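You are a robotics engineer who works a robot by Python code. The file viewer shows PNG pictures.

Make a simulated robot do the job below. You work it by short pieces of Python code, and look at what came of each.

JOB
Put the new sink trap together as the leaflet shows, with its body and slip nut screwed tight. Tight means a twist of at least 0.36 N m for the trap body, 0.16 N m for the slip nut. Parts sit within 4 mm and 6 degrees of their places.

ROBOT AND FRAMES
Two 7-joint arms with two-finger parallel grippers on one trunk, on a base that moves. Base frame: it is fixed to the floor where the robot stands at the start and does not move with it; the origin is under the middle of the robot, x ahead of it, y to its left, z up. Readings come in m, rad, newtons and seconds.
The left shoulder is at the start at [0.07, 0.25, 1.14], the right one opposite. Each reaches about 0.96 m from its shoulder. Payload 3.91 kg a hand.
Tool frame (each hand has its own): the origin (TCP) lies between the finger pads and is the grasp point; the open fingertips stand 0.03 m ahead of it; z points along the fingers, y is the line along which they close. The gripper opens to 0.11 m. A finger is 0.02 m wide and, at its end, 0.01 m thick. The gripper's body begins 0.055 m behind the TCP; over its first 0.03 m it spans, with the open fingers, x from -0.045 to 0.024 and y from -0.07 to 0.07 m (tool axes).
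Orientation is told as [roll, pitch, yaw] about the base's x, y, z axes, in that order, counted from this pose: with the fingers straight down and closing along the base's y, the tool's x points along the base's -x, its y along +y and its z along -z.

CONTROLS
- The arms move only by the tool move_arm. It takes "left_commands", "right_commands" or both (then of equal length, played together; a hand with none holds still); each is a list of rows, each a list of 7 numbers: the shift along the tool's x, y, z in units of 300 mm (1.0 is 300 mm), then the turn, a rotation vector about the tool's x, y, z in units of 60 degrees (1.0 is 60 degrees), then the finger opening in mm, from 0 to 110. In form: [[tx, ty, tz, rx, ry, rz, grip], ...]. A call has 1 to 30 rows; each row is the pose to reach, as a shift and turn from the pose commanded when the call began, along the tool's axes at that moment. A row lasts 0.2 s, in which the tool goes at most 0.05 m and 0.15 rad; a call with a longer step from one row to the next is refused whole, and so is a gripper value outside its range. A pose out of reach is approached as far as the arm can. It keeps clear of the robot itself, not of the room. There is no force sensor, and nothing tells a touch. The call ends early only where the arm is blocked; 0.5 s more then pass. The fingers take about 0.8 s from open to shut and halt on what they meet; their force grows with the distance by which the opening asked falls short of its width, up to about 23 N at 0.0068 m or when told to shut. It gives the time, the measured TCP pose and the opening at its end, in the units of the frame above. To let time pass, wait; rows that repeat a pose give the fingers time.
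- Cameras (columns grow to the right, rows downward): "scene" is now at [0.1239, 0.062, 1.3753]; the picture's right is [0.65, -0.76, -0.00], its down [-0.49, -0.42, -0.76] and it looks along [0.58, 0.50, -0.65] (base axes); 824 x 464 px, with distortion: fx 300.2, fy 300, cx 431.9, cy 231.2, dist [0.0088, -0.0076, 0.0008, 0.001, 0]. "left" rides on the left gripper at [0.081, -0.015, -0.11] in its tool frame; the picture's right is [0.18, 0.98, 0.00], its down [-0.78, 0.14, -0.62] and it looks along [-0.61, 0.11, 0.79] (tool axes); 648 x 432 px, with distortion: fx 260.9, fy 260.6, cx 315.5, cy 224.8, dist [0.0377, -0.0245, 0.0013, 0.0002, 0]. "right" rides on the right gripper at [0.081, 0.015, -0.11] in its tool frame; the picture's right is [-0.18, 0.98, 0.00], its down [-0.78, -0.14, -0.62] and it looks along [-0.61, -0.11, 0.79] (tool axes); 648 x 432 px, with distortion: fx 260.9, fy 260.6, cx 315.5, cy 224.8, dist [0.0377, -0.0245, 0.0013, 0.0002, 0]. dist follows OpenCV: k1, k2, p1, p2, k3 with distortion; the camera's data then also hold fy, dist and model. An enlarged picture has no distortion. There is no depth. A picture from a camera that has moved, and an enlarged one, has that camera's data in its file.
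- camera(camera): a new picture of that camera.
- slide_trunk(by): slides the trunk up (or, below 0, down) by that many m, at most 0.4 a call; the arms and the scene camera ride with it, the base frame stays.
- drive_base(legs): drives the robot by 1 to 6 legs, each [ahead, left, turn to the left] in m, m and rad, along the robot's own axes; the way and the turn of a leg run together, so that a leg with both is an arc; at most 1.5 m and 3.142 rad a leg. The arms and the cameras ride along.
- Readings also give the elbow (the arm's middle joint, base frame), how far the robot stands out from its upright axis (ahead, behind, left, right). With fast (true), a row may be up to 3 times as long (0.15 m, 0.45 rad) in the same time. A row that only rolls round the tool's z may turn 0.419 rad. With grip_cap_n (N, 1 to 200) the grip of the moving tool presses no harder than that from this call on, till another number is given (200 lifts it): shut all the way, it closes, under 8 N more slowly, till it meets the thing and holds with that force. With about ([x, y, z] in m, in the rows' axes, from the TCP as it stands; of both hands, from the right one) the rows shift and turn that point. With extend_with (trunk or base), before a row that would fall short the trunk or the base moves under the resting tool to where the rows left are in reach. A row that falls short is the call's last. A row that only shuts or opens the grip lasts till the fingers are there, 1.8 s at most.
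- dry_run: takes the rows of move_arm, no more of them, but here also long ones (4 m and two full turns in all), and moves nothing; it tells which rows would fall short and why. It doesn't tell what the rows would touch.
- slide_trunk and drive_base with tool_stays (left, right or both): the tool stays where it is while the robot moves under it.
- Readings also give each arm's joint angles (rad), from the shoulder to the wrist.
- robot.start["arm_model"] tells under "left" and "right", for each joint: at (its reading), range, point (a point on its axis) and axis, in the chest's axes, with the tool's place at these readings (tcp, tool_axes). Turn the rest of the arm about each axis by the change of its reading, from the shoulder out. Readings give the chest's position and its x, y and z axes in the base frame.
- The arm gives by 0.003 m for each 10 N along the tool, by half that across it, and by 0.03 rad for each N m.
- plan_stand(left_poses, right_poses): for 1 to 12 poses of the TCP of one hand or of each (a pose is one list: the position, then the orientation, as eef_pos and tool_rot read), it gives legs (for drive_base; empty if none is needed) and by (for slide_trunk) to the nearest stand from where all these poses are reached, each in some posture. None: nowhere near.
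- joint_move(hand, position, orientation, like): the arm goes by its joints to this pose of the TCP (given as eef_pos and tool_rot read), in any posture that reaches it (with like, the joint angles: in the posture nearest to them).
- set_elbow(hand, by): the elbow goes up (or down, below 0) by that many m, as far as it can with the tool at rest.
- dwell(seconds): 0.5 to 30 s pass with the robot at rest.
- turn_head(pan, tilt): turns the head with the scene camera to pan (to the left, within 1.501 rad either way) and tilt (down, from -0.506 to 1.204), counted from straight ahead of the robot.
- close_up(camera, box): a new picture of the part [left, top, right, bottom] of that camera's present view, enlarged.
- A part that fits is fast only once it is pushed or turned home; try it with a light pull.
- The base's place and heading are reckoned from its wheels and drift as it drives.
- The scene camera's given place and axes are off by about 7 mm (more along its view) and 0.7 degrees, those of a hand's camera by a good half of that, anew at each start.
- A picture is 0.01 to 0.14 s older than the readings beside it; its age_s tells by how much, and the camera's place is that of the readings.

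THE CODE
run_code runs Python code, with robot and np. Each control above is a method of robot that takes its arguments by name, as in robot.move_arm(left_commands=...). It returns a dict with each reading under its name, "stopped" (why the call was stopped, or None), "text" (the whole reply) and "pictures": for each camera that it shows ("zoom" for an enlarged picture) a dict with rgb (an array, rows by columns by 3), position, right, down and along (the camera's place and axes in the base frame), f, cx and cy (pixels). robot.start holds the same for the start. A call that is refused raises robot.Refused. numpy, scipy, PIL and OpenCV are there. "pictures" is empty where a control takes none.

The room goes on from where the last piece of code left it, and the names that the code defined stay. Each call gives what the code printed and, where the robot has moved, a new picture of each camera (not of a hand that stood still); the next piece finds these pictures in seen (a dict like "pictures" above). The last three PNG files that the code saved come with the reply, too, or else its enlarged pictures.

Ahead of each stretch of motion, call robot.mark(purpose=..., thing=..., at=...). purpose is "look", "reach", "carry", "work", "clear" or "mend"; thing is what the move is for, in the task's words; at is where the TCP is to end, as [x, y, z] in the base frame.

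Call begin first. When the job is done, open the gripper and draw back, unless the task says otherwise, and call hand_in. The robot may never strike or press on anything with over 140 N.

Request:
begin()

```text
The code runs in /workdir/runs/start0.
clock: 0.0
left_eef_pos: [0.3989, 0.52, 1.1202]
left_tool_rot: [-0.004, 0.001, -0.001]
left_grip_width: 0.1101
left_joint angles: [0.091, 1.578, 0.394, 1.984, 1.784, -2.005, 0.463]
left_elbow: [0.0867, 0.6491, 1.1521]
right_eef_pos: [0.5387, 0.0349, 1.1055]
right_tool_rot: [-0.001, 0.003, -0.001]
right_grip_width: 0.1101
right_joint angles: [1.62, 0.187, -1.218, 1.597, -1.513, 1.929, -1.714]
right_elbow: [0.4647, -0.3088, 1.1663]
trunk travel left (down, up): [-0.575, 0.365]
robot x, y, heading: [0.0011, 0.0002, 0.006]
stands out: [0.584, 0.29, 0.721, 0.377]
chest position: [0.0041, 0.0027, 1.1393]
chest axes: [[1.0, 0.0, -0.0033], [0.0, 1.0, -0.0019], [0.0033, 0.0019, 1.0]]
head pan, tilt: [0.707, 0.698]
at 0 s; pictures: scene, right, left
```

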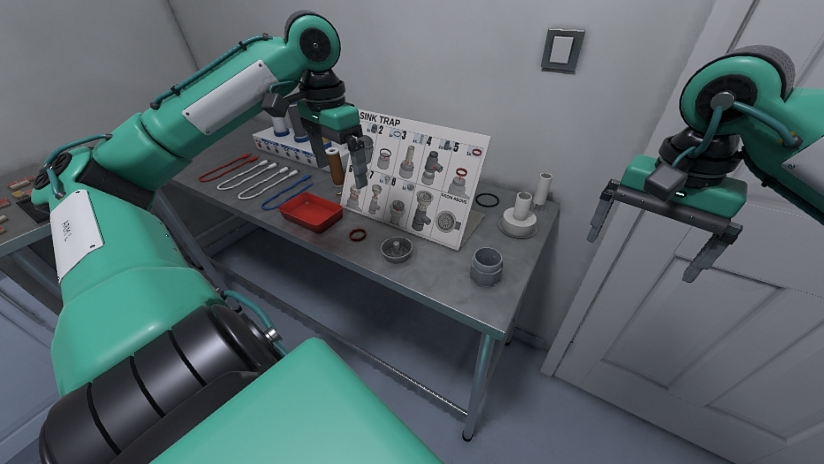

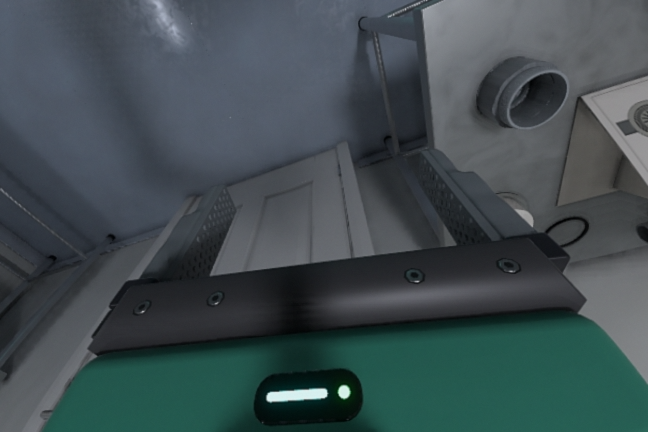

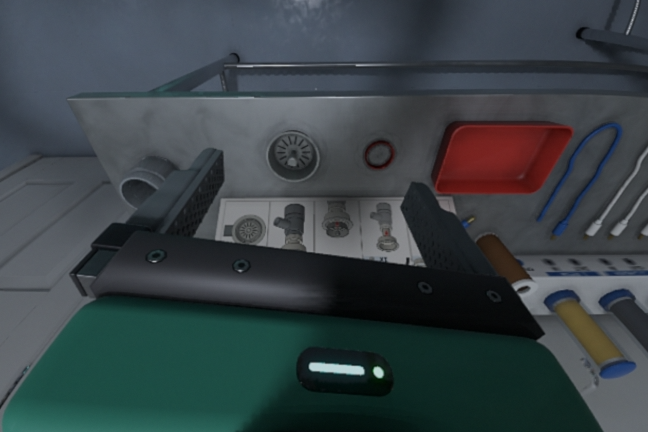

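```python
import pprint
from PIL import Image
print(robot.start.keys())
pprint.pprint(robot.start['arm_model'])
def save(r,name,key='zoom'):
    Image.fromarray(r['pictures'][key]['rgb']).save(name)
r=robot.close_up(camera='scene',box=[335,100,500,255]); save(r,'a.png'); print(r['text'])
print({k:(v.shape if k=='rgb' else v) for k,v in r['pictures']['zoom'].items()})
r=robot.close_up(camera='scene',box=[440,160,580,300]); save(r,'b.png')
r=robot.close_up(camera='scene',box=[330,200,440,280]); save(r,'c.png')
```

```text
dict_keys(['stopped', 'text', 'clock', 'left_eef_pos', 'left_tool_rot', 'left_grip_width', 'left_joint angles', 'left_elbow', 'right_eef_pos', 'right_tool_rot', 'right_grip_width', 'right_joint angles', 'right_elbow', 'trunk travel left (down, up)', 'robot x, y, heading', 'stands out', 'chest position', 'chest axes', 'head pan, tilt', 'pictures', 'arm_model'])
{'left': {'at': [0.09023,
                 1.57795,
                 0.39375,
                 1.98496,
                 1.78442,
                 -2.00591,
                 0.46199],
          'axis': [[0.0, -1.0, -0.0019],
                   [0.9956, -0.0002, 0.0933],
                   [0.0007, -1.0, -0.0091],
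                   [0.4682, 0.0083, -0.8836],
                   [-0.8092, 0.4057, -0.4249],
                   [-0.4461, -0.895, -0.0049],
                   [-0.0056, -0.0027, 1.0]],
          'point': [[0.0663, 0.1722, 0.0009],
                    [0.0663, 0.2478, 0.001],
                    [0.0662, 0.3678, 0.0021],
                    [0.0837, 0.6477, 0.014],
                    [0.1866, 0.6179, 0.0683],
                    [0.3902, 0.5159, 0.1752],
                    [0.3905, 0.516, 0.1202]],
          'range': [[-1.15192, 2.96706],
                    [-0.40143, 2.56563],
                    [-2.56563, 2.56563],
                    [0.03491, 2.51327],
                    [-2.86234, 2.86234],
                    [-2.00713, 2.00713],
                    [-3.00197, 3.00197]],
          'slides': [False, False, False, False, False, False, False],
          'tcp': [0.3913, 0.5164, -0.0148],
          'tool_axes': [[-1.0, 0.0004, -0.0056],
                        [0.0004, 1.0, 0.0027],
                        [0.0056, 0.0027, -1.0]]},
 'right': {'at': [1.61932,
                  0.18692,
                  -1.21859,
                  1.59628,
                  -1.5125,
                  1.92911,
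                  -1.71339],
           'axis': [[0.0, -1.0, -0.0019],
                    [0.0518, 0.0019, -0.9987],
                    [0.9813, -0.186, 0.0505],
                    [-0.1126, -0.3408, 0.9334],
                    [0.1313, 0.926, 0.3539],
                    [-0.9898, 0.1423, -0.005],
                    [0.0055, 0.0027, -1.0]],
           'point': [[0.0663, -0.1766, 0.0002],
                     [0.0663, -0.2522, 0.0001],
                     [0.184, -0.2745, 0.0061],
                     [0.4619, -0.3082, 0.0274],
                     [0.4972, -0.2018, 0.0705],
                     [0.5302, 0.0312, 0.1595],
                     [0.5305, 0.0314, 0.1045]],
           'range': [[-1.15192, 2.96706],
                     [-0.40143, 2.56563],
                     [-2.56563, 2.56563],
                     [0.03491, 2.51327],
                     [-2.86234, 2.86234],
                     [-2.00713, 2.00713],
                     [-3.00197, 3.00197]],
           'slides': [False, False, False, False, False, False, False],
           'tcp': [0.5312, 0.0317, -0.0305],
           'tool_axes': [[-1.0, 0.0001, -0.0055],
                         [0.0001, 1.0, 0.0027],
                         [0.0055, 0.0027, -1.0]]}}
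2.96 times; it has an f, cx and cy of its own
{'position': array([0.1239, 0.062 , 1.3753]), 'right': array([ 6.500e-01, -7.599e-01, -6.000e-04]), 'down': array([-0.4907, -0.4191, -0.7639]), 'along': array([ 0.5803,  0.4968, -0.6453]), 'f': 889.9, 'cx': 454.7, 'cy': 389.1, 'age_s': 0.031, 'rgb': (460, 824, 3)}
at 0 s; pictures: a.png, b.png, c.png
```

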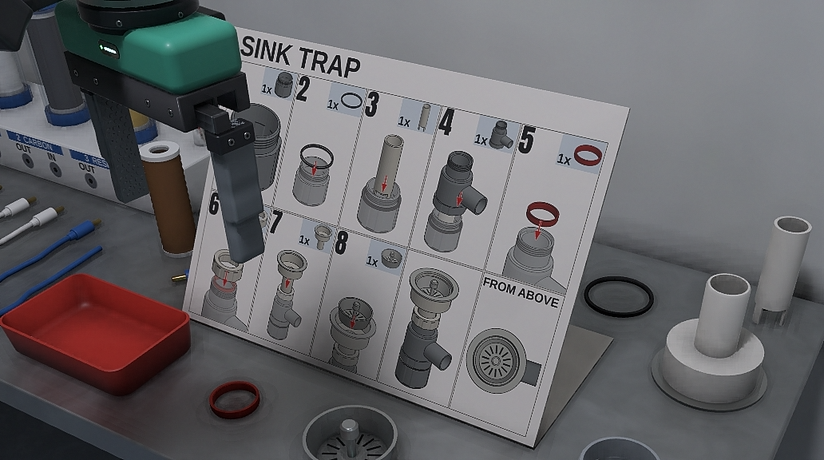

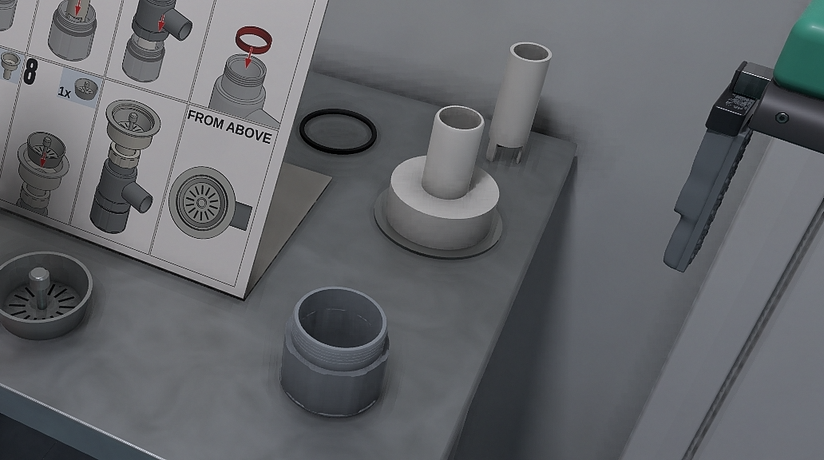

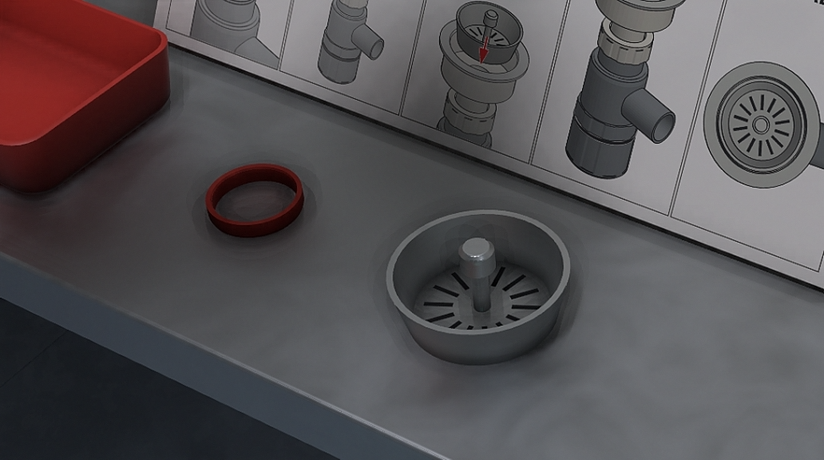

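```python
r=robot.close_up(camera='scene',box=[350,115,430,175]); save(r,'a.png'); print(r['text'])
r=robot.close_up(camera='scene',box=[410,125,495,200]); save(r,'b.png')
r=robot.close_up(camera='scene',box=[340,165,440,235]); save(r,'c.png')
```

```text
7.67 times; it has an f, cx and cy of its own
at 0 s; pictures: a.png, b.png, c.png
```

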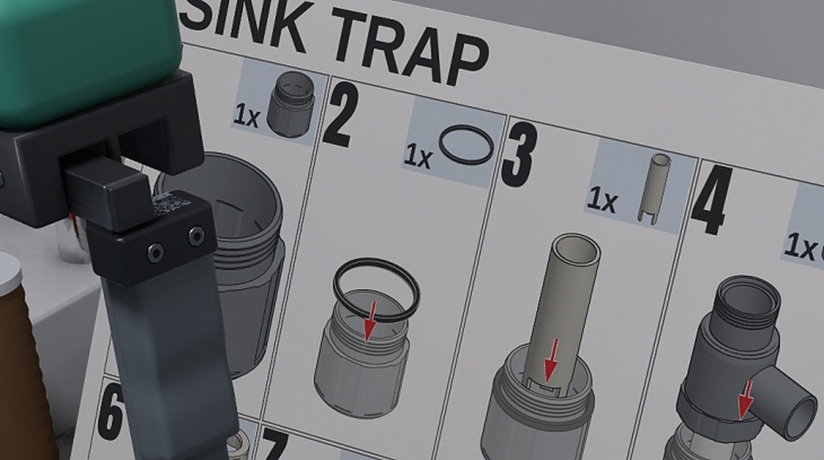

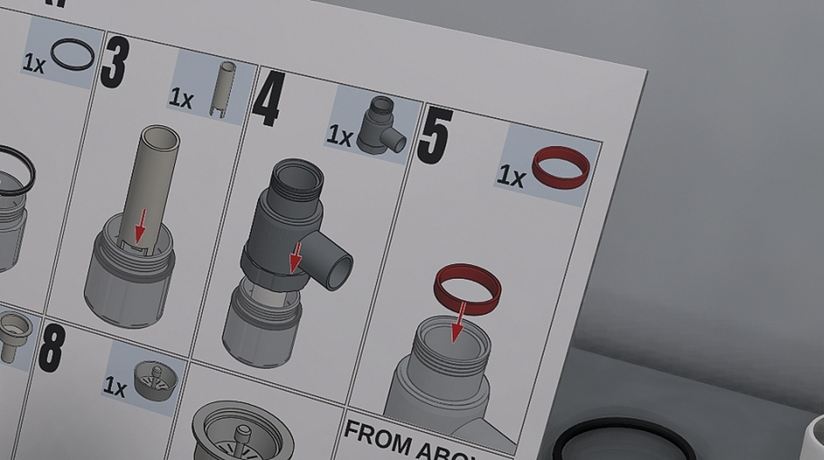

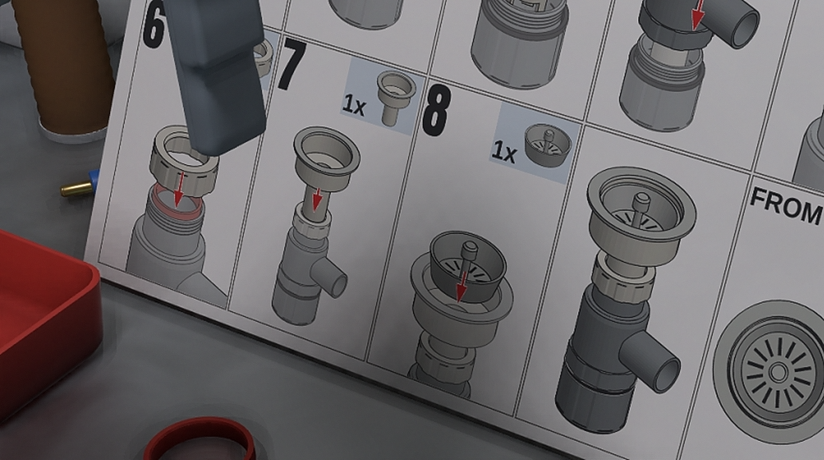

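```python
r=robot.close_up(camera='right',box=[450,30,648,260]); save(r,'a.png'); print(r['text'])
r=robot.close_up(camera='left',box=[210,110,430,270]); save(r,'b.png')
r=robot.close_up(camera='scene',box=[400,175,480,250]); save(r,'c.png')
```

```text
1.80 times; it has an f, cx and cy of its own
at 0 s; pictures: a.png, b.png, c.png
```

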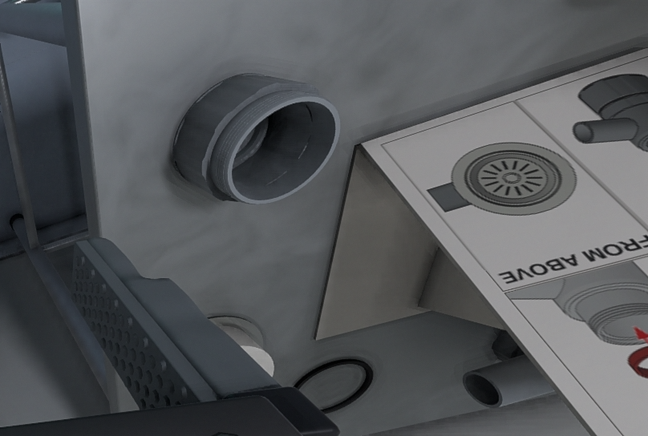

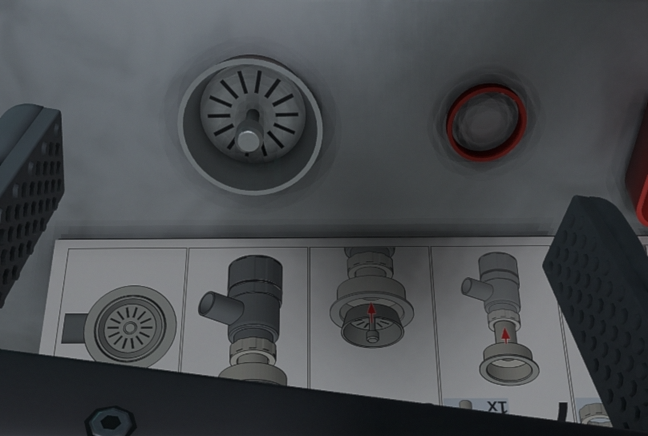

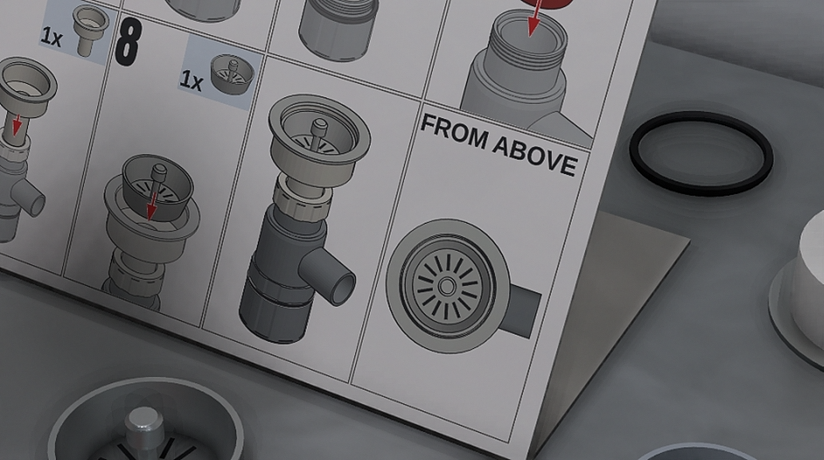

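```python
import cv2, json
from scipy.spatial.transform import Rotation as Rot
from scipy.optimize import least_squares
np.set_printoptions(precision=4,suppress=True,linewidth=150)
for k,v in robot.start['pictures'].items(): print(k,{a:(b.shape if a=='rgb' else b) for a,b in v.items()})
def Kof(p):
    return np.array([[p['f'],0,p['cx']],[0,p.get('fy',p['f']),p['cy']],[0,0,1.]])
def Dof(p):
    d=p.get('dist',None)
    return np.zeros(5) if d is None else np.array(d,float)
def Rc(p):
    R=np.array([p['right'],p['down'],p['along']],float).T
    u,s,vt=np.linalg.svd(R); return u@vt
def ray(p,u,v):
    n=cv2.undistortPoints(np.array([[[u,v]]],float),Kof(p),Dof(p)).ravel()
    d=Rc(p)@np.array([n[0],n[1],1.]); return np.array(p['position'],float),d/np.linalg.norm(d)
def proj(p,X):
    X=np.atleast_2d(np.array(X,float)); Xc=(X-np.array(p['position']))@Rc(p)
    uv,_=cv2.projectPoints(Xc.reshape(-1,1,3),np.zeros(3),np.zeros(3),Kof(p),Dof(p)); return uv.reshape(-1,2)
def onz(p,u,v,z):
    o,d=ray(p,u,v); return o+d*(z-o[2])/d[2]
def tri(obs):
    A=np.zeros((3,3));b=np.zeros(3)
    rs=[ray(*o) for o in obs]
    for o,d in rs:
        M=np.eye(3)-np.outer(d,d);A+=M;b+=M@o
    X=np.linalg.solve(A,b)
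    return X,[np.linalg.norm(np.cross(X-o,d)) for o,d in rs]
S0=robot.start['pictures']
s,l,rr=S0['scene'],S0['left'],S0['right']
print('washer',tri([(s,358,235),(l,379,154)]))
print('strainer knob',tri([(s,396.5,243),(l,292,162)]))
print('cup top',tri([(s,487.5,256.5),(rr,537,98)]))
print('table corner',tri([(s,503,334),(l,68,97),(rr,424,12)]))
print('leaflet corner',tri([(s,459,250),(l,218,198),(rr,581,96)]))
print('oring',tri([(s,487,200),(rr,566,232)]))
```

```text
scene {'position': array([0.1239, 0.062 , 1.3753]), 'right': array([ 0.65  , -0.7599, -0.0006]), 'down': array([-0.4907, -0.4191, -0.7639]), 'along': array([ 0.5803,  0.4968, -0.6453]), 'f': 300.2, 'cx': 431.9, 'cy': 231.2, 'fy': 300.0, 'dist': array([ 0.0088, -0.0076,  0.0008,  0.001 ,  0.    ]), 'model': 'radial', 'age_s': 0.031, 'rgb': (464, 824, 3)}
right {'position': array([0.4569, 0.0515, 1.2154]), 'right': array([0.1789, 0.9839, 0.0003]), 'down': array([ 0.7761, -0.1414,  0.6145]), 'along': array([ 0.6046, -0.1097, -0.7889]), 'f': 260.9, 'cx': 315.5, 'cy': 224.8, 'fy': 260.6, 'dist': array([ 0.0377, -0.0245,  0.0013,  0.0002,  0.    ]), 'model': 'radial', 'age_s': 0.046, 'rgb': (432, 648, 3)}
left {'position': array([0.3167, 0.5068, 1.231 ]), 'right': array([-0.177 ,  0.9842, -0.0021]), 'down': array([0.7757, 0.1409, 0.6151]), 'along': array([ 0.6057,  0.1072, -0.7884]), 'f': 260.9, 'cx': 315.5, 'cy': 224.8, 'fy': 260.6, 'dist': array([ 0.0377, -0.0245,  0.0013,  0.0002,  0.    ]), 'model': 'radial', 'age_s': 0.021, 'rgb': (432, 648, 3)}
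washer (array([0.4719, 0.6385, 0.8194]), [np.float64(0.00328585502773526), np.float64(0.003285855027735293)])
strainer knob (array([0.4935, 0.5001, 0.856 ]), [np.float64(0.0024324520446089054), np.float64(0.0024324520446087805)])
cup top (array([0.5674, 0.2785, 0.899 ]), [np.float64(0.0011701408804670784), np.float64(0.0011701408804670923)])
table corner (array([0.4694, 0.1722, 0.8215]), [np.float64(0.0037587141215304188), np.float64(0.00385843931136766), np.float64(0.005340092749195121)])
leaflet corner (array([0.5955, 0.3783, 0.8361]), [np.float64(0.003862011151588781), np.float64(0.0033986058338719206), np.float64(0.003549324436451738)])
oring (array([0.838 , 0.444 , 0.8406]), [np.float64(0.0033079350922141696), np.float64(0.0033079350922141306)])
at 0 s; pictures: none, as the robot has not moved
```

```python
def topdown(p,z,x0,x1,y0,y1,res=0.001):
    xs=np.arange(x1,x0,-res); ys=np.arange(y1,y0,-res)
    Xg,Yg=np.meshgrid(xs,ys,indexing='ij')
    P=np.stack([Xg,Yg,np.full_like(Xg,z)],-1).reshape(-1,3)
    Xc=(P-np.array(p['position']))@Rc(p)
    x=Xc[:,0]/Xc[:,2];y=Xc[:,1]/Xc[:,2];r2=x*x+y*y
    k1,k2,p1,p2,k3=Dof(p)
    f=1+k1*r2+k2*r2**2
    xd=x*f+2*p1*x*y+p2*(r2+2*x*x); yd=y*f+p1*(r2+2*y*y)+2*p2*x*y
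    K=Kof(p);u=K[0,0]*xd+K[0,2];v=K[1,1]*yd+K[1,2]
    bad=(Xc[:,2]<0.01)|(r2>3.5);u[bad]=-10
    im=cv2.remap(p['rgb'],u.reshape(Xg.shape).astype('f4'),v.reshape(Xg.shape).astype('f4'),cv2.INTER_CUBIC)
    im=np.ascontiguousarray(im)
    for gx in np.arange(np.ceil(x0*10)/10,x1,0.1):
        i=int(round((x1-gx)/res)); cv2.line(im,(0,i),(im.shape[1],i),(255,255,0),1); cv2.putText(im,'x%.1f'%gx,(2,i-2),0,0.4,(255,255,0))
    for gy in np.arange(np.ceil(y0*10)/10,y1,0.1):
        j=int(round((y1-gy)/res)); cv2.line(im,(j,0),(j,im.shape[0]),(255,255,0),1); cv2.putText(im,'y%.1f'%gy,(j+2,12),0,0.4,(255,255,0))
    return im
Image.fromarray(topdown(s,0.82,0.2,1.15,0.0,1.3,0.0013)).save('a.png')
Image.fromarray(topdown(rr,0.82,0.2,1.15,0.0,1.3,0.0013)).save('b.png')
Image.fromarray(topdown(l,0.82,0.2,1.15,0.0,1.3,0.0013)).save('c.png')
```

```text
at 0 s; pictures: a.png, b.png, c.png
```

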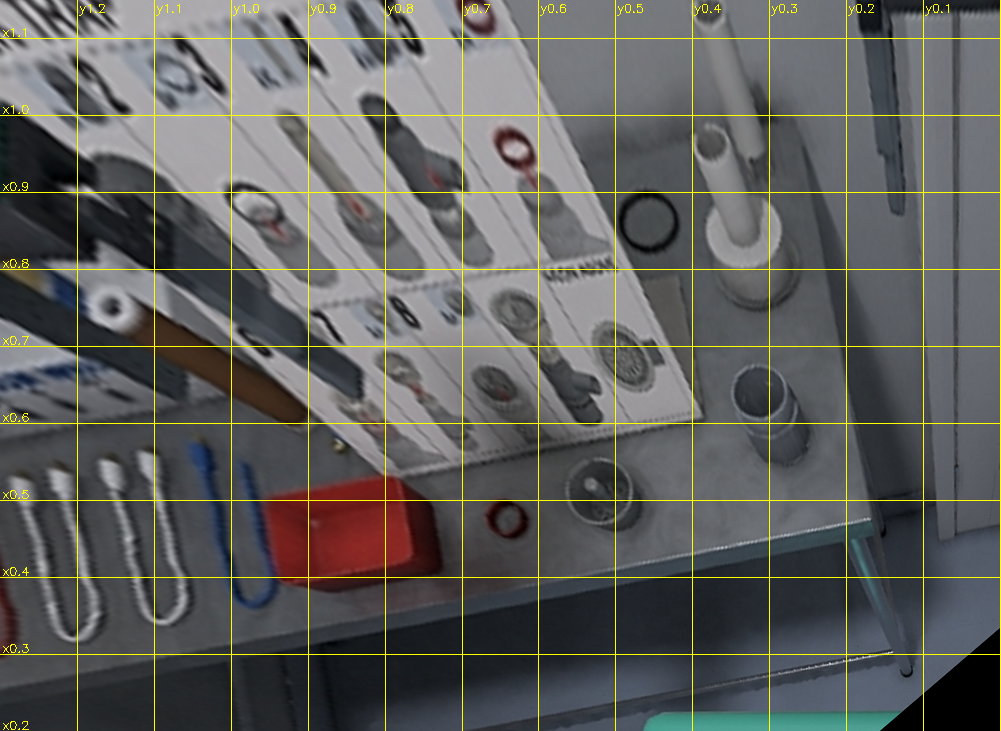

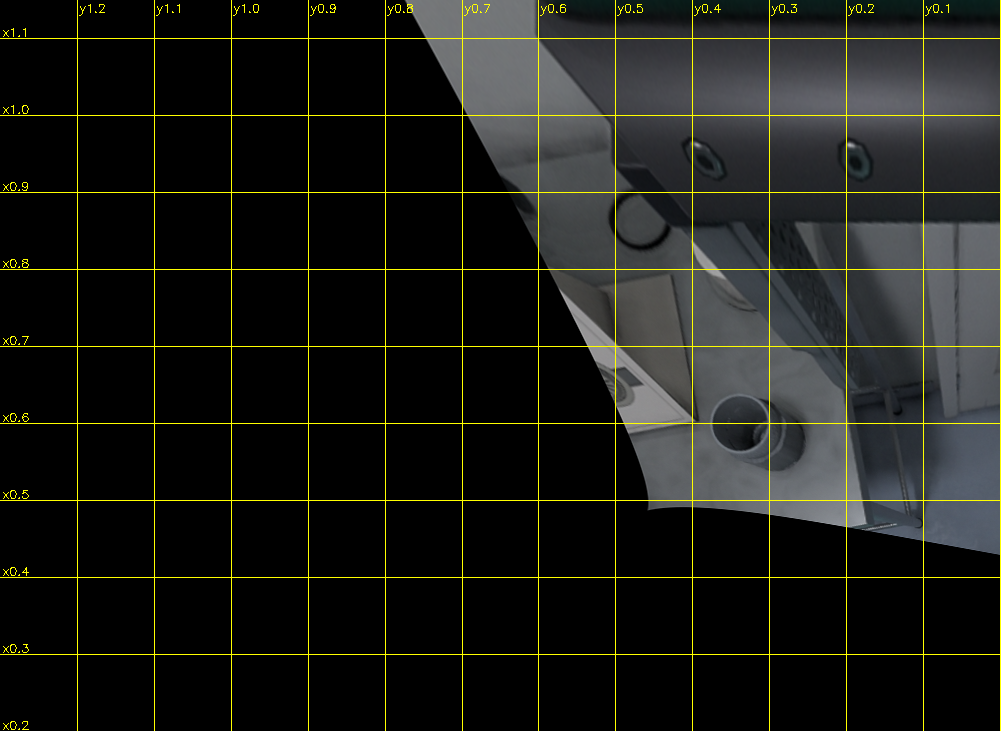

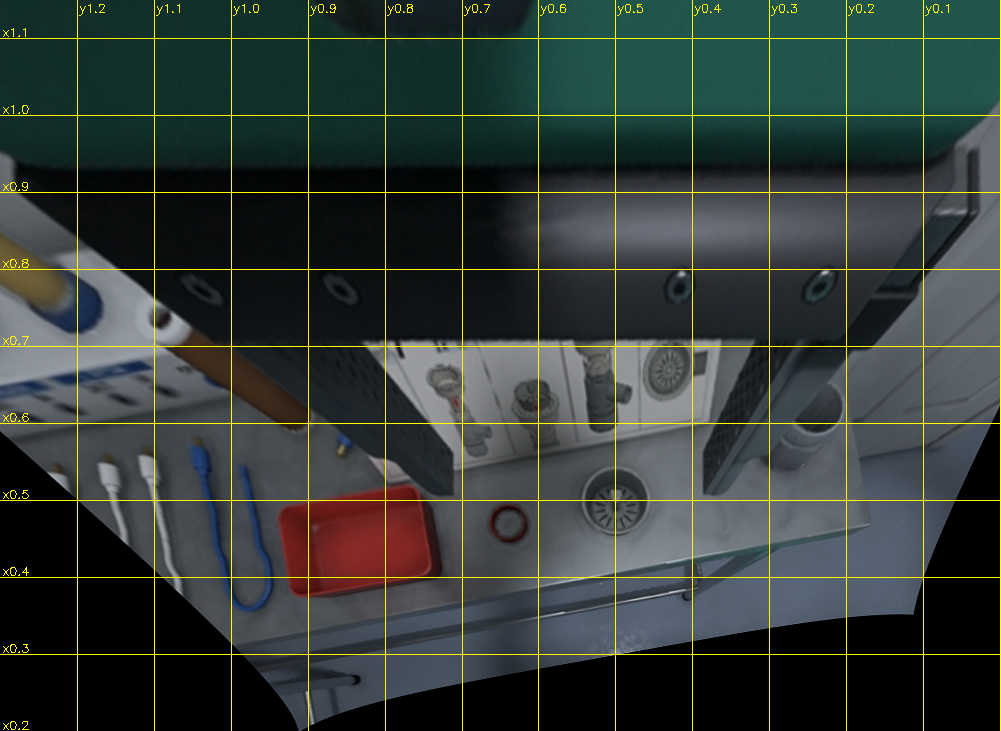

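```python
Z={}
def zoom(cam,box,name=None,gain=1.0):
    r=robot.close_up(camera=cam,box=[int(round(b)) for b in box]); p=r['pictures']['zoom']
    if name:
        Z[name]=p
        im=p['rgb'] if gain==1 else (255*(p['rgb']/255.)**(1/gain)).astype('u1')
        Image.fromarray(im).save(name+'.png')
    return p
zoom('right',[560,170,648,260],'z_body0',1.6)
zoom('right',[470,45,580,135],'z_cup_r',1.4)
zoom('scene',[445,235,530,295],'z_cup_s',1.3)
```

```text
at 0 s; pictures: z_body0.png, z_cup_r.png, z_cup_s.png
```

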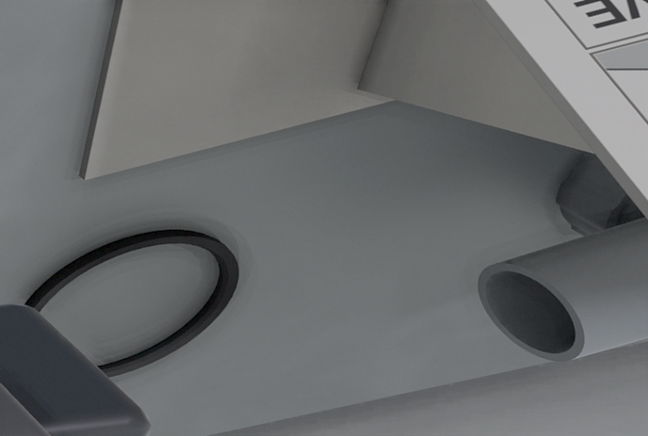

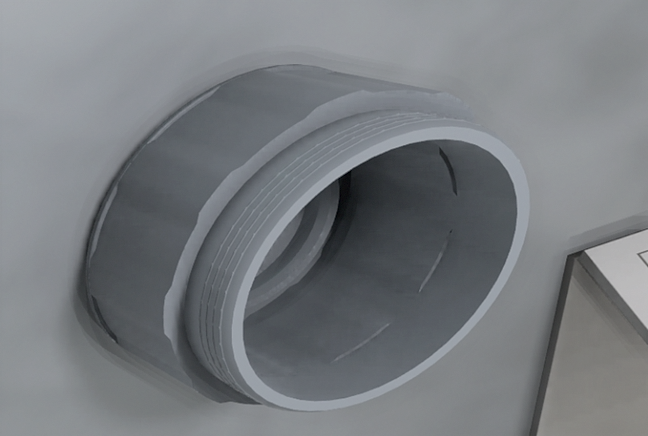

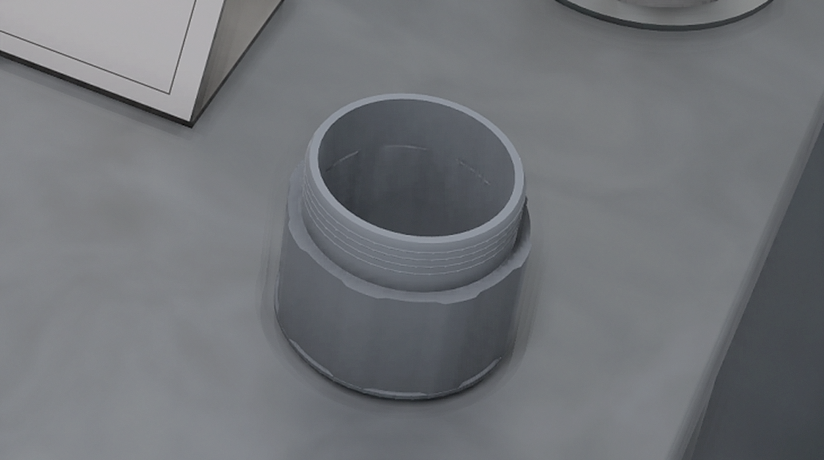

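```python
zoom('scene',[470,168,570,245],'z_waste_s',1.2)
zoom('scene',[405,185,445,235],'z_final',1.2)
zoom('scene',[370,125,425,182],'z_l23',1.2)
```

```text
at 0 s; pictures: z_waste_s.png, z_final.png, z_l23.png
```

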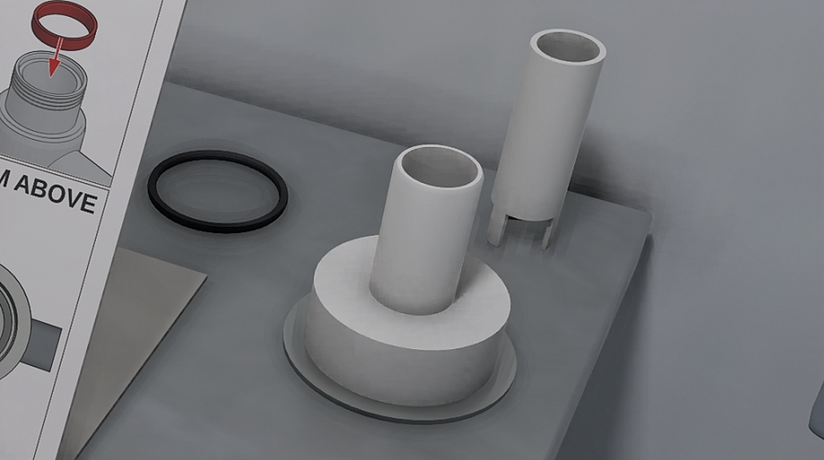

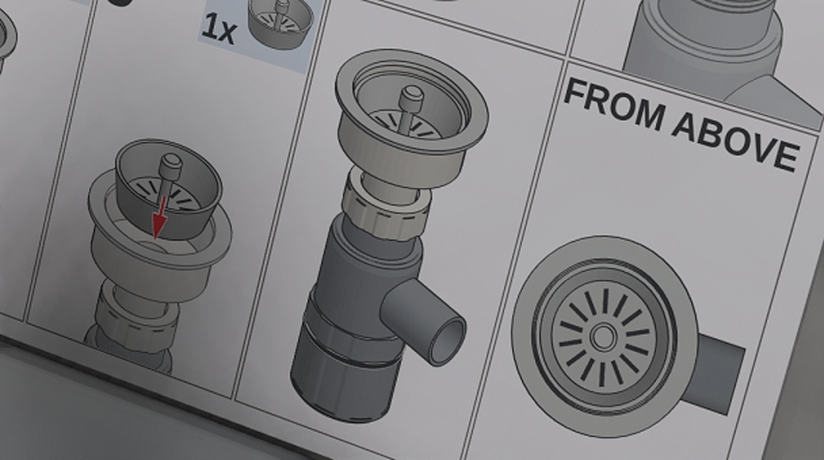

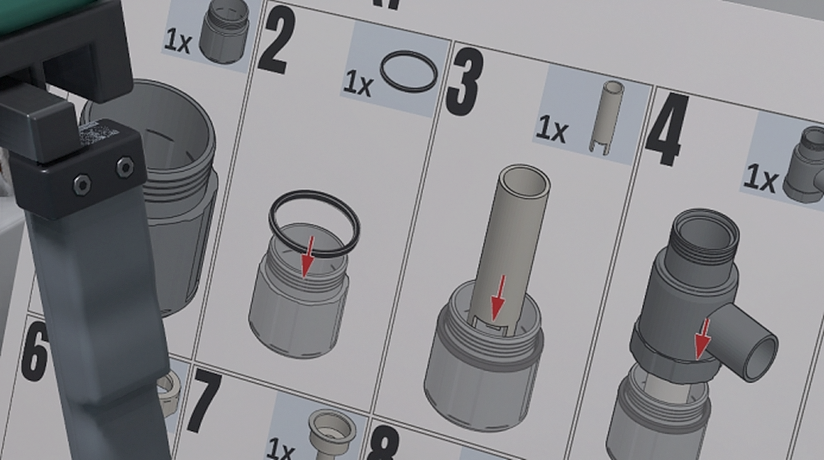

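```python
from scipy.ndimage import map_coordinates, gaussian_filter
def circ(c,r,n=120,a0=0,a1=2*np.pi,R=None):
    a=np.linspace(a0,a1,n); P=np.stack([r*np.cos(a),r*np.sin(a),0*a],1)
    if R is not None: P=P@R.T
    return np.array(c)+P
def fitc(p,pts,z):
    P=np.array([onz(p,u,v,z) for u,v in pts])[:,:2]
    A=np.c_[2*P,np.ones(len(P))]; sol=np.linalg.lstsq(A,(P**2).sum(1),rcond=None)[0]
    r=np.sqrt(sol[2]+sol[0]**2+sol[1]**2)
    return np.array([sol[0],sol[1],z,r,np.std(np.linalg.norm(P-sol[:2],axis=1))])
def fit_at(p,pts,xy,z0):
    f=lambda z: np.linalg.norm(fitc(p,pts,z[0])[:2]-xy)
    from scipy.optimize import minimize_scalar
    z=minimize_scalar(lambda z:f([z]),bounds=(z0-0.1,z0+0.1),method='bounded',options={'xatol':1e-6}).x
    return fitc(p,pts,z)
def overlay(p,circles,name,gain=1.2,pts=None,scale=1):
    im=np.ascontiguousarray((255*(p['rgb']/255.)**(1/gain)).astype('u1'))
    if scale!=1: im=cv2.resize(im,None,fx=scale,fy=scale,interpolation=cv2.INTER_CUBIC)
    cols=[(255,0,0),(0,255,0),(0,160,255),(255,255,0),(255,0,255),(0,255,255)]
    for i,c in enumerate(circles):
        P=circ(c[:3],c[3],72) if np.ndim(c)==1 else c
        for u,v in proj(p,P):
            if abs(u)<5000 and abs(v)<5000: cv2.circle(im,(int(round(((u+.5)*scale-.5)*8)),int(round(((v+.5)*scale-.5)*8))),6,cols[i%6],-1,cv2.LINE_AA,3)
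    if pts is not None:
        for u,v in proj(p,pts): cv2.drawMarker(im,(int(u*scale),int(v*scale)),(255,128,0),cv2.MARKER_CROSS,10,1)
    Image.fromarray(im).save(name)
zt=0.82
p=Z['z_waste_s']
print('oring outer',fitc(p,[(148,188),(215,150),(288,197),(222,233),(170,160),(265,162)],zt+.003))
print('oring inner',fitc(p,[(157,188),(215,160),(280,197),(220,223)],zt+.003))
fl=fitc(p,[(283,330),(300,378),(350,410),(420,420),(480,410),(517,370),(510,335),(295,305)],zt+.002);print('flange',fl)
print('bowl',fit_at(p,[(314,278),(340,322),(430,350),(490,335),(511,303),(480,260),(378,236),(335,248)],fl[:2],.86))
print('tail top',fit_at(p,[(396,163),(440,144),(484,172),(445,193),(410,183),(470,153)],fl[:2],.92))
print('tail base',fit_at(p,[(370,285),(385,307),(420,315),(445,310),(456,298)],fl[:2],.86))
print('legs',onz(p,494,245,zt),onz(p,546,249,zt))
for z in (.93,.94,.95,.96): print('tube top',fitc(p,[(530,42),(565,29),(606,52),(575,66),(545,59)],z))
p=Z['z_cup_s']
cb=fitc(p,[(276,310),(300,358),(350,390),(410,400),(470,388),(505,355)],zt+.003);print('cup base',cb)
print('cup top',fit_at(p,[(309,160),(330,117),(400,93),(470,108),(524,180),(500,226),(430,243),(350,222)],cb[:2],.9))
print('cup top in',fit_at(p,[(318,160),(400,99),(515,180),(430,236),(355,216)],cb[:2],.9))
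print('cup shoulder',fit_at(p,[(287,215),(310,258),(380,296),(445,303),(500,282),(532,235)],cb[:2],.88))
p=Z['z_body0']
print('oring',fitc(p,[(170,231),(238,270),(190,335),(110,376),(30,303),(100,248)],zt+.003))
for z in (.87,.89,.91): print('outlet',onz(p,530,312,z))
print('body base',onz(p,560,200,zt),onz(p,585,155,zt),onz(p,575,228,zt))
print('stand',onz(p,85,178,zt),onz(p,360,90,zt),onz(p,395,101,zt),'wall',onz(p,230,432,zt),onz(p,500,370,zt))
p=Z['z_waste_s']
print('back edge',onz(p,175,82,zt),onz(p,650,212,zt))
```

```text
oring outer [0.8585 0.4525 0.823  0.039  0.0013]
oring inner [0.8575 0.4525 0.823  0.0318 0.0014]
flange [0.8018 0.3138 0.822  0.0562 0.0012]
bowl [0.8018 0.3138 0.8562 0.0453 0.0005]
tail top [0.8018 0.3139 0.9256 0.02   0.0005]
tail base [0.802  0.3135 0.8566 0.02   0.0005]
legs [0.9128 0.317  0.82  ] [0.9272 0.2947 0.82  ]
tube top [0.9336 0.3139 0.93   0.0182 0.0002]
tube top [0.9154 0.3083 0.94   0.0178 0.0002]
tube top [0.8972 0.3026 0.95   0.0174 0.0002]
tube top [0.879  0.297  0.96   0.017  0.0002]
cup base [0.5784 0.2816 0.823  0.0374 0.0002]
cup top [0.5783 0.2818 0.8864 0.0319 0.0003]
cup top in [0.5782 0.282  0.8865 0.0291 0.0002]
cup shoulder [0.5782 0.282  0.8671 0.0372 0.0002]
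oring [0.8642 0.4659 0.823  0.0398 0.0007]
outlet [0.8432 0.5609 0.87  ]
outlet [0.8208 0.5314 0.89  ]
outlet [0.7984 0.5019 0.91  ]
body base [0.8384 0.6131 0.82  ] [0.8171 0.61   0.82  ] [0.8544 0.6268 0.82  ]
stand [0.7949 0.4304 0.82  ] [0.7714 0.5135 0.82  ] [0.7787 0.5283 0.82  ] wall [0.9532 0.5443 0.82  ] [0.9329 0.6409 0.82  ]
back edge [0.9425 0.5366 0.82  ] [0.9954 0.2668 0.82  ]
at 0 s; pictures: none, as the robot has not moved
```

```python
p=zoom('scene',[335,100,500,255])
BR=onz(p,535,446,zt);BL=onz(p,184,318,zt);print('leaflet bottom',BR,BL,np.linalg.norm(BR-BL))
e=(BL-BR)/np.linalg.norm(BL-BR);print('dir',np.degrees(np.arctan2(-e[0],e[1])))
o,d=ray(p,630,107);t=((BR-o)@e)/(d@e);TR=o+t*d;print('top right',TR,np.linalg.norm(TR-BR))
C=onz(s,503,334,zt);F=onz(s,180,181,zt);B=onz(Z['z_waste_s'],650,212,zt);print('corner',C,F,B)
e2=(F-C)/np.linalg.norm(F-C);th=np.arctan2(-e2[0],e2[1]);print('table yaw',th,np.degrees(th))
U=np.array([np.cos(th),np.sin(th),0]);W=np.array([-np.sin(th),np.cos(th),0])
def uw(X): X=np.array(list(X)+[zt])[:3];return np.array([(X-C)@U,(X-C)@W,X[2]])
def xyz(u,w,z): return np.array([*(C+u*U+w*W)[:2],z])
for n,X in dict(BR=BR,BL=BL,TR=TR,B=B,cup=[.578,.282],oring=[.858,.4525],waste=[.802,.314],tube=[.914,.308],body=[.83,.64],washer=[.472,.64],strainer=[.495,.505],robot=[0,0]).items(): print(n,uw(X))
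foot=onz(s,467,438,0);print('foot',foot,uw(foot))
for px in [(466,411),(300,328)]:
    o,d=ray(s,*px);t=((foot-o)@U)/(d@U);print('bar',o+t*d)
print('other table',onz(s,50,228,.8),onz(s,0,247,.8))
r=robot.dry_run(left_commands=[[-1,0,0,0,0,0,110]]);print(r)
r=robot.dry_run(left_commands=[[-2,0,0,0,0,0,110]]);print(r['text'])
r=robot.plan_stand(left_poses=[[.83,.64,.93,0,0,0.2],[.858,.4525,.85,0,0,0.2],[.578,.282,1.0,0,0,0.]]);print(r)
```

```text
leaflet bottom [0.6099 0.3831 0.82  ] [0.5249 0.7859 0.82  ] 0.41168074683598926
dir 11.918200348467332
top right [0.7582 0.4144 1.0792] 0.300268208000835
corner [0.4707 0.1687 0.82  ] [0.2496 1.3574 0.82  ] [0.9954 0.2668 0.82  ]
table yaw 0.1838208217798994 10.532157274614717
BR [0.1761 0.1854 0.82  ]
BL [0.1661 0.5969 0.82  ]
TR [0.3276 0.189  1.0792]
B [0.5338 0.0006 0.82  ]
cup [0.1262 0.0918 0.82  ]
oring [0.4327 0.2082 0.82  ]
waste [0.3523 0.0823 0.82  ]
tube [0.4613 0.0559 0.82  ]
body [0.4394 0.3977 0.82  ]
washer [0.0875 0.4631 0.82  ]
strainer [0.0854 0.3262 0.82  ]
robot [-0.4936 -0.0798  0.82  ]
foot [0.4989 0.2043 0.    ] [0.0342 0.0299 0.    ]
bar [0.4946 0.2273 0.2433]
bar [0.3304 1.1104 0.0322]
other table [-0.1017  1.4008  0.8   ] [-0.2127  1.4004  0.8   ]
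{'stopped': None, 'text': 'every row is in reach', 'every row is in reach': '', 'pictures': {}}
left hand would fall short: row 1 (row 1: joint 1, 2 at its end (1 is at the shoulder); short by 0.245 m and 0.0 rad; no clear posture reaches the last pose from here; it does with the base 0.3 m ahead and 0.0 to the left; with extend_with the robot looks for a place from which the rows are in reach)
{'stopped': None, 'text': 'legs: [[0.15, 0.15, 0.0], [0.0, 0.0, -0.262]]\nby: 0.0', 'legs': [[0.15, 0.15, 0.0], [0.0, 0.0, -0.262]], 'by': 0.0, 'pictures': {}}
at 0 s; pictures: scene, 017_zoom.png
```

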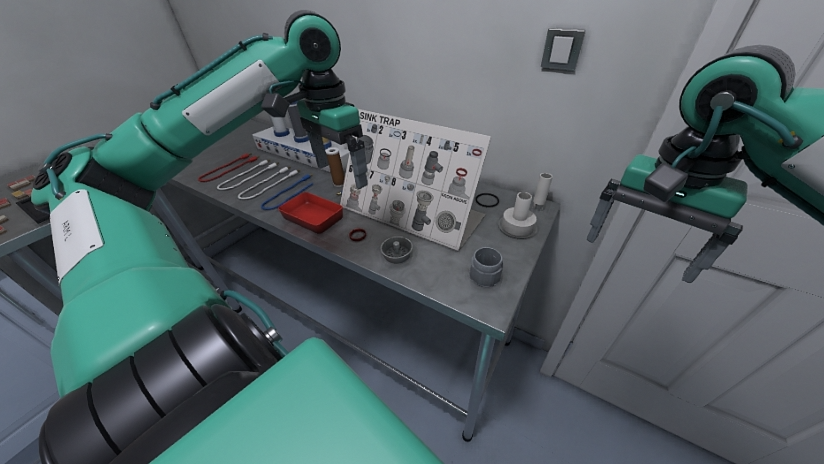

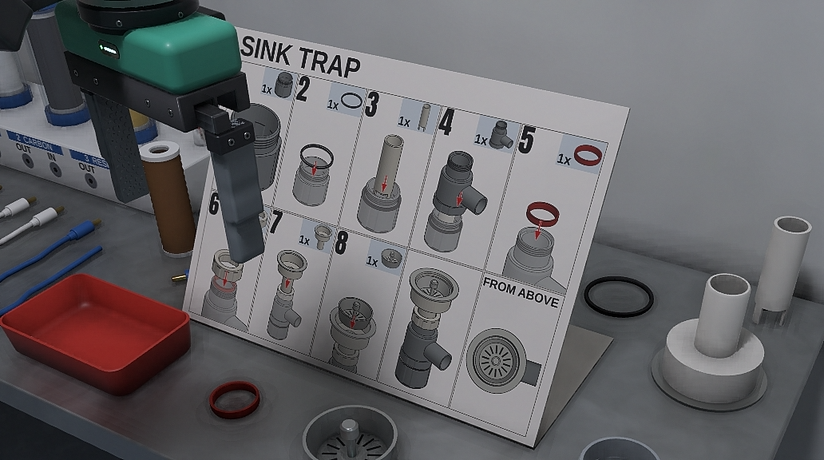

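```python
AM=robot.start['arm_model']
R0=np.diag([-1.,1,-1])
def rpy2R(rpy): return Rot.from_euler('xyz',rpy).as_matrix()@R0
def R2rpy(R): return Rot.from_matrix(R@R0.T).as_euler('xyz')
def fk_chest(h,q):
    m=AM[h];R=np.eye(3);t=np.zeros(3);pts=[]
    for i in range(7):
        a=np.array(m['axis'][i]);a=a/np.linalg.norm(a);pt=np.array(m['point'][i])
        pts.append(R@pt+t)
        Ri=Rot.from_rotvec(a*(q[i]-m['at'][i])).as_matrix()
        t=R@(pt-Ri@pt)+t;R=R@Ri
    return R@np.array(m['tcp'])+t,R@np.array(m['tool_axes']).T,np.array(pts)
def fk(h,q,ch):
    p,R,pts=fk_chest(h,q);cp,cR=ch
    return cp+cR@p,cR@R,cp+pts@cR.T
def chest_of(r): return np.array(r['chest position']),np.array(r['chest axes']).T
st=robot.start
for h in('left','right'):
    p_,R_,pts=fk(h,st[h+'_joint angles'],chest_of(st));print(p_,R2rpy(R_),st[h+'_eef_pos'],st[h+'_tool_rot'],pts[3],st[h+'_elbow'])
    print(np.linalg.norm(pts[3]-pts[1]),np.linalg.norm(pts[5]-pts[3]),np.linalg.norm(p_-pts[5]))
q=np.array(AM['left']['at']);
for e_ in (0.035,0.2,0.4,0.6,0.8,1.0):
    q[3]=e_;pts=fk_chest('left',q)[2];print(e_,np.linalg.norm(pts[5]-pts[1]))
for u_ in (0.45,0.55,0.6,0.7,0.9):
    r=robot.plan_stand(left_poses=[[*xyz(u_,0.7,1.1),0,0,0.2]]);
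    if r['legs'] is not None and len(r['legs']): print(u_,r['text'].replace('\n',' '),uw(r['legs'][0][:2]))
    else: print(u_,r['text'])
```

```text
[0.3957 0.5193 1.1226] [ 0.0003 -0.0043  0.0016] [0.3989, 0.52, 1.1202] [-0.004, 0.001, -0.001] [0.0878 0.6504 1.1518] [0.0867, 0.6491, 1.1521]
0.40049025006811373 0.370539995776859 0.19000521957389374
[0.5351 0.0344 1.1075] [ 0.0013 -0.0037  0.001 ] [0.5387, 0.0349, 1.1055] [-0.001, 0.003, -0.001] [ 0.4661 -0.3055  1.166 ] [0.4647, -0.3088, 1.1663]
0.40047733660187945 0.37055184527123297 0.1900046669559838
0.035 0.7705686091687096
0.2 0.7701433282590617
0.4 0.7626179276510523
0.6 0.7474847471861115
0.8 0.7248957445427262
1.0 0.6950778651940615
0.45 legs: [[0.15, 0.375, 0.0], [0.0, 0.0, -0.262]] by: 0.1 [-0.2775  0.2615  0.82  ]
0.55 legs: [[0.075, 0.675, 0.0], [0.0, 0.0, -0.524]] by: 0.1 [-0.2964  0.5701  0.82  ]
0.6 legs: [[0.075, 0.75, 0.0], [0.0, 0.0, -1.047]] by: 0.1 [-0.2827  0.6438  0.82  ]
0.7 legs: None
by: None
0.9 legs: None
by: None
at 0 s; pictures: scene
```

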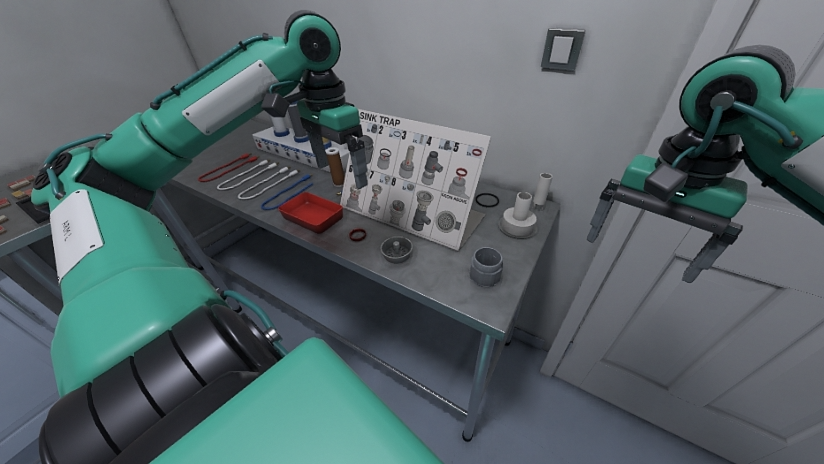

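```python
def ik(h,p,R,ch,q0,iters=40,lim=True):
    q=np.array(q0,float);rg=np.array(AM[h]['range'])
    for it in range(iters):
        p0,R0_,_=fk(h,q,ch);e=np.r_[p-p0,0.3*Rot.from_matrix(R@R0_.T).as_rotvec()]
        if np.linalg.norm(e)<1e-4:break
        J=np.zeros((6,7))
        for i in range(7):
            dq=q.copy();dq[i]+=1e-5;p1,R1,_=fk(h,dq,ch);J[:,i]=np.r_[p1-p0,0.3*Rot.from_matrix(R1@R0_.T).as_rotvec()]/1e-5
        act=np.ones(7,bool)
        for k in range(3):
            Ja=J*act;d=Ja.T@np.linalg.solve(Ja@Ja.T+1e-4*np.eye(6),e)
            bad=lim&(((q<=rg[:,0]+0.011)&(d<0))|((q>=rg[:,1]-0.011)&(d>0)))
            if not bad.any():break
            act&=~bad
        q=q+d*min(1,0.3/np.abs(d).max())
        if lim:q=np.clip(q,rg[:,0]+0.01,rg[:,1]-0.01)
    return q,np.linalg.norm(e)
def Rz(a): return Rot.from_euler('z',a).as_matrix()
def Rt(yaw,tilt=0,roll=0):
    # yaw (deg, table frame): heading of tool -x; tilt (deg): fingers lean toward that heading; roll about tool z
    return Rz(th+np.radians(yaw))@Rot.from_euler('y',-np.radians(tilt)).as_matrix()@R0@Rz(np.radians(roll))
def chest_at(u,w,hd,z): return xyz(u,w,z),Rz(th+np.radians(hd))
def dense(poses,blend=0.0):
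    # poses: list of (p,R,grip); dense samples with rounded corners
    P=[];Q=[];G=[]
    for (p0,Ra,g0),(p1,Rb,g1) in zip(poses[:-1],poses[1:]):
        rv=Rot.from_matrix(Rb@Ra.T).as_rotvec()
        n=max(1,int(np.ceil(max(np.linalg.norm(p1-p0)/0.002,np.linalg.norm(rv)/0.006))))
        for k in range(n):
            t=k/n;P.append(p0+(p1-p0)*t);Q.append(Rot.from_rotvec(rv*t).as_matrix()@Ra);G.append(g0+(g1-g0)*t)
    P.append(poses[-1][0]);Q.append(poses[-1][1]);G.append(poses[-1][2])
    P=np.array(P);Q=np.array(Q);G=np.array(G,float)
    m=int(blend/0.002)
    if m>0:
        P2=P.copy();Q2=Q.copy()
        for i in range(len(P)):
            k=min(m,i,len(P)-1-i);P2[i]=P[i-k:i+k+1].mean(0);u_,s_,v_=np.linalg.svd(Q[i-k:i+k+1].mean(0));Q2[i]=u_@v_
        P,Q=P2,Q2
    return P,Q,G
def sample(poses,v=0.045,w=0.135,blend=0.03,ease=True,n=None):
    P,Q,G=dense(poses,blend)
    ds=np.maximum(np.linalg.norm(np.diff(P,axis=0),axis=1)/v,np.linalg.norm(Rot.from_matrix(Q[1:]@Q[:-1].transpose(0,2,1)).as_rotvec(),axis=1)/w)+1e-9
    S=np.r_[0,np.cumsum(ds)];L=S[-1]
    if n is None: n=max(1,int(np.ceil(L+(0.8 if ease and L>1 else 0))))
    wts=np.ones(n)
    if ease and n>2 : wts[0]=0.7;wts[-1]=0.5
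    T=np.cumsum(wts)/wts.sum()*L
    out=[]
    for t in T:
        i=min(np.searchsorted(S,t,side='right')-1,len(S)-2);f=np.clip((t-S[i])/(S[i+1]-S[i]),0,1)
        out.append((P[i]+(P[i+1]-P[i])*f,Rot.from_rotvec(f*Rot.from_matrix(Q[i+1]@Q[i].T).as_rotvec()).as_matrix()@Q[i],G[i]+(G[i+1]-G[i])*f))
    return out
def sim(h,seq,ch,q0,every=2):
    q=np.array(q0)
    for i,(p,R,g) in enumerate(seq):
        q,e=ik(h,p,R,ch,q);pts=fk(h,q,ch)[2]
        if every and (i%every==0 or i==len(seq)-1 or e>1e-3): print(i,np.round(uw(p),3),'q',np.round(q,2),'elbow',np.round(uw(pts[3]),3),'ERR %.3f'%e if e>1e-3 else '')
    return q
ch1=chest_at(-0.33,0.05,30,1.24)
p0,Ra,_=fk('right',st['right_joint angles'],ch1)
way=[(p0,Ra,110),(xyz(.40,.17,1.15),Rt(45),100),(xyz(.433,.208,1.0),Rt(45),100),(xyz(.433,.208,.851),Rt(45),100)]
q=sim('right',sample(way),ch1,st['right_joint angles'])
way=[way[-1],(xyz(.433,.2,.97),Rt(45),100),(xyz(.35,.09,1.0),Rt(45),100),(xyz(.126,.092,.95),Rt(60),100),(xyz(.126,.092,.9),Rt(60),100),(xyz(.126,.092,1.0),Rt(60),100),(xyz(.46,.056,1.0),Rt(0),100),(xyz(.46,.056,.94),Rt(0),100)]
q=sim('right',sample(way),ch1,q,3)
zoom('scene',[575,35,824,295],'z_hand',1.2)
zoom('scene',[255,5,380,195],'z_handl',1.2)
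```

```text
0 [0.141 0.327 1.204] q [ 1.61  0.24 -1.22  1.6  -1.52  1.93 -1.79] elbow [ 0.232 -0.008  1.262] 
2 [0.216 0.281 1.189] q [ 1.57  0.39 -1.22  1.59 -1.56  1.92 -2.04] elbow [ 0.248 -0.065  1.249] 
4 [0.292 0.236 1.173] q [ 1.55  0.51 -1.22  1.52 -1.61  1.91 -2.31] elbow [ 0.253 -0.113  1.24 ] 
6 [0.367 0.19  1.157] q [ 1.54  0.6  -1.24  1.39 -1.66  1.88 -2.6 ] elbow [ 0.254 -0.145  1.236] 
8 [0.412 0.184 1.093] q [ 1.47  0.59 -1.28  1.26 -1.73  1.77 -2.76] elbow [ 0.253 -0.142  1.212] 
10 [0.43  0.205 1.008] q [ 1.38  0.52 -1.32  1.13 -1.79  1.64 -2.82] elbow [ 0.249 -0.117  1.177] 
12 [0.433 0.208 0.918] q [ 1.27  0.48 -1.35  1.05 -1.84  1.51 -2.85] elbow [ 0.24  -0.107  1.137] 
14 [0.433 0.208 0.851] q [ 1.19  0.44 -1.37  0.96 -1.87  1.4  -2.9 ] elbow [ 0.229 -0.094  1.108] 
0 [0.433 0.206 0.882] q [ 1.23  0.47 -1.36  1.01 -1.86  1.45 -2.87] elbow [ 0.235 -0.103  1.121] 
3 [0.403 0.16  0.981] q [ 1.31  0.66 -1.32  1.34 -1.79  1.61 -2.75] elbow [ 0.244 -0.174  1.16 ] 
6 [0.305 0.09  0.99 ] q [ 1.25  0.9  -1.3   1.81 -1.76  1.63 -2.58] elbow [ 0.222 -0.27   1.161] 
9 [0.177 0.092 0.961] q [ 1.17  0.91 -1.36  2.14 -1.83  1.61 -2.4 ] elbow [ 0.215 -0.277  1.141] 
12 [0.126 0.092 0.969] q [ 1.16  0.88 -1.37  2.27 -1.84  1.65 -2.32] elbow [ 0.218 -0.266  1.137] 
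15 [0.234 0.08  1.   ] q [ 1.22  0.95 -1.29  2.03 -1.75  1.66 -2.28] elbow [ 0.215 -0.289  1.161] 
18 [0.359 0.067 1.   ] q [ 1.25  0.92 -1.26  1.67 -1.76  1.65 -2.22] elbow [ 0.221 -0.276  1.165] 
21 [0.46  0.056 0.962] q [ 1.25  0.81 -1.26  1.28 -1.8   1.58 -2.18] elbow [ 0.232 -0.236  1.154] 
22 [0.46  0.056 0.94 ] q [ 1.22  0.8  -1.27  1.26 -1.81  1.54 -2.19] elbow [ 0.23  -0.234  1.146]
at 0 s; pictures: z_hand.png, z_handl.png
```

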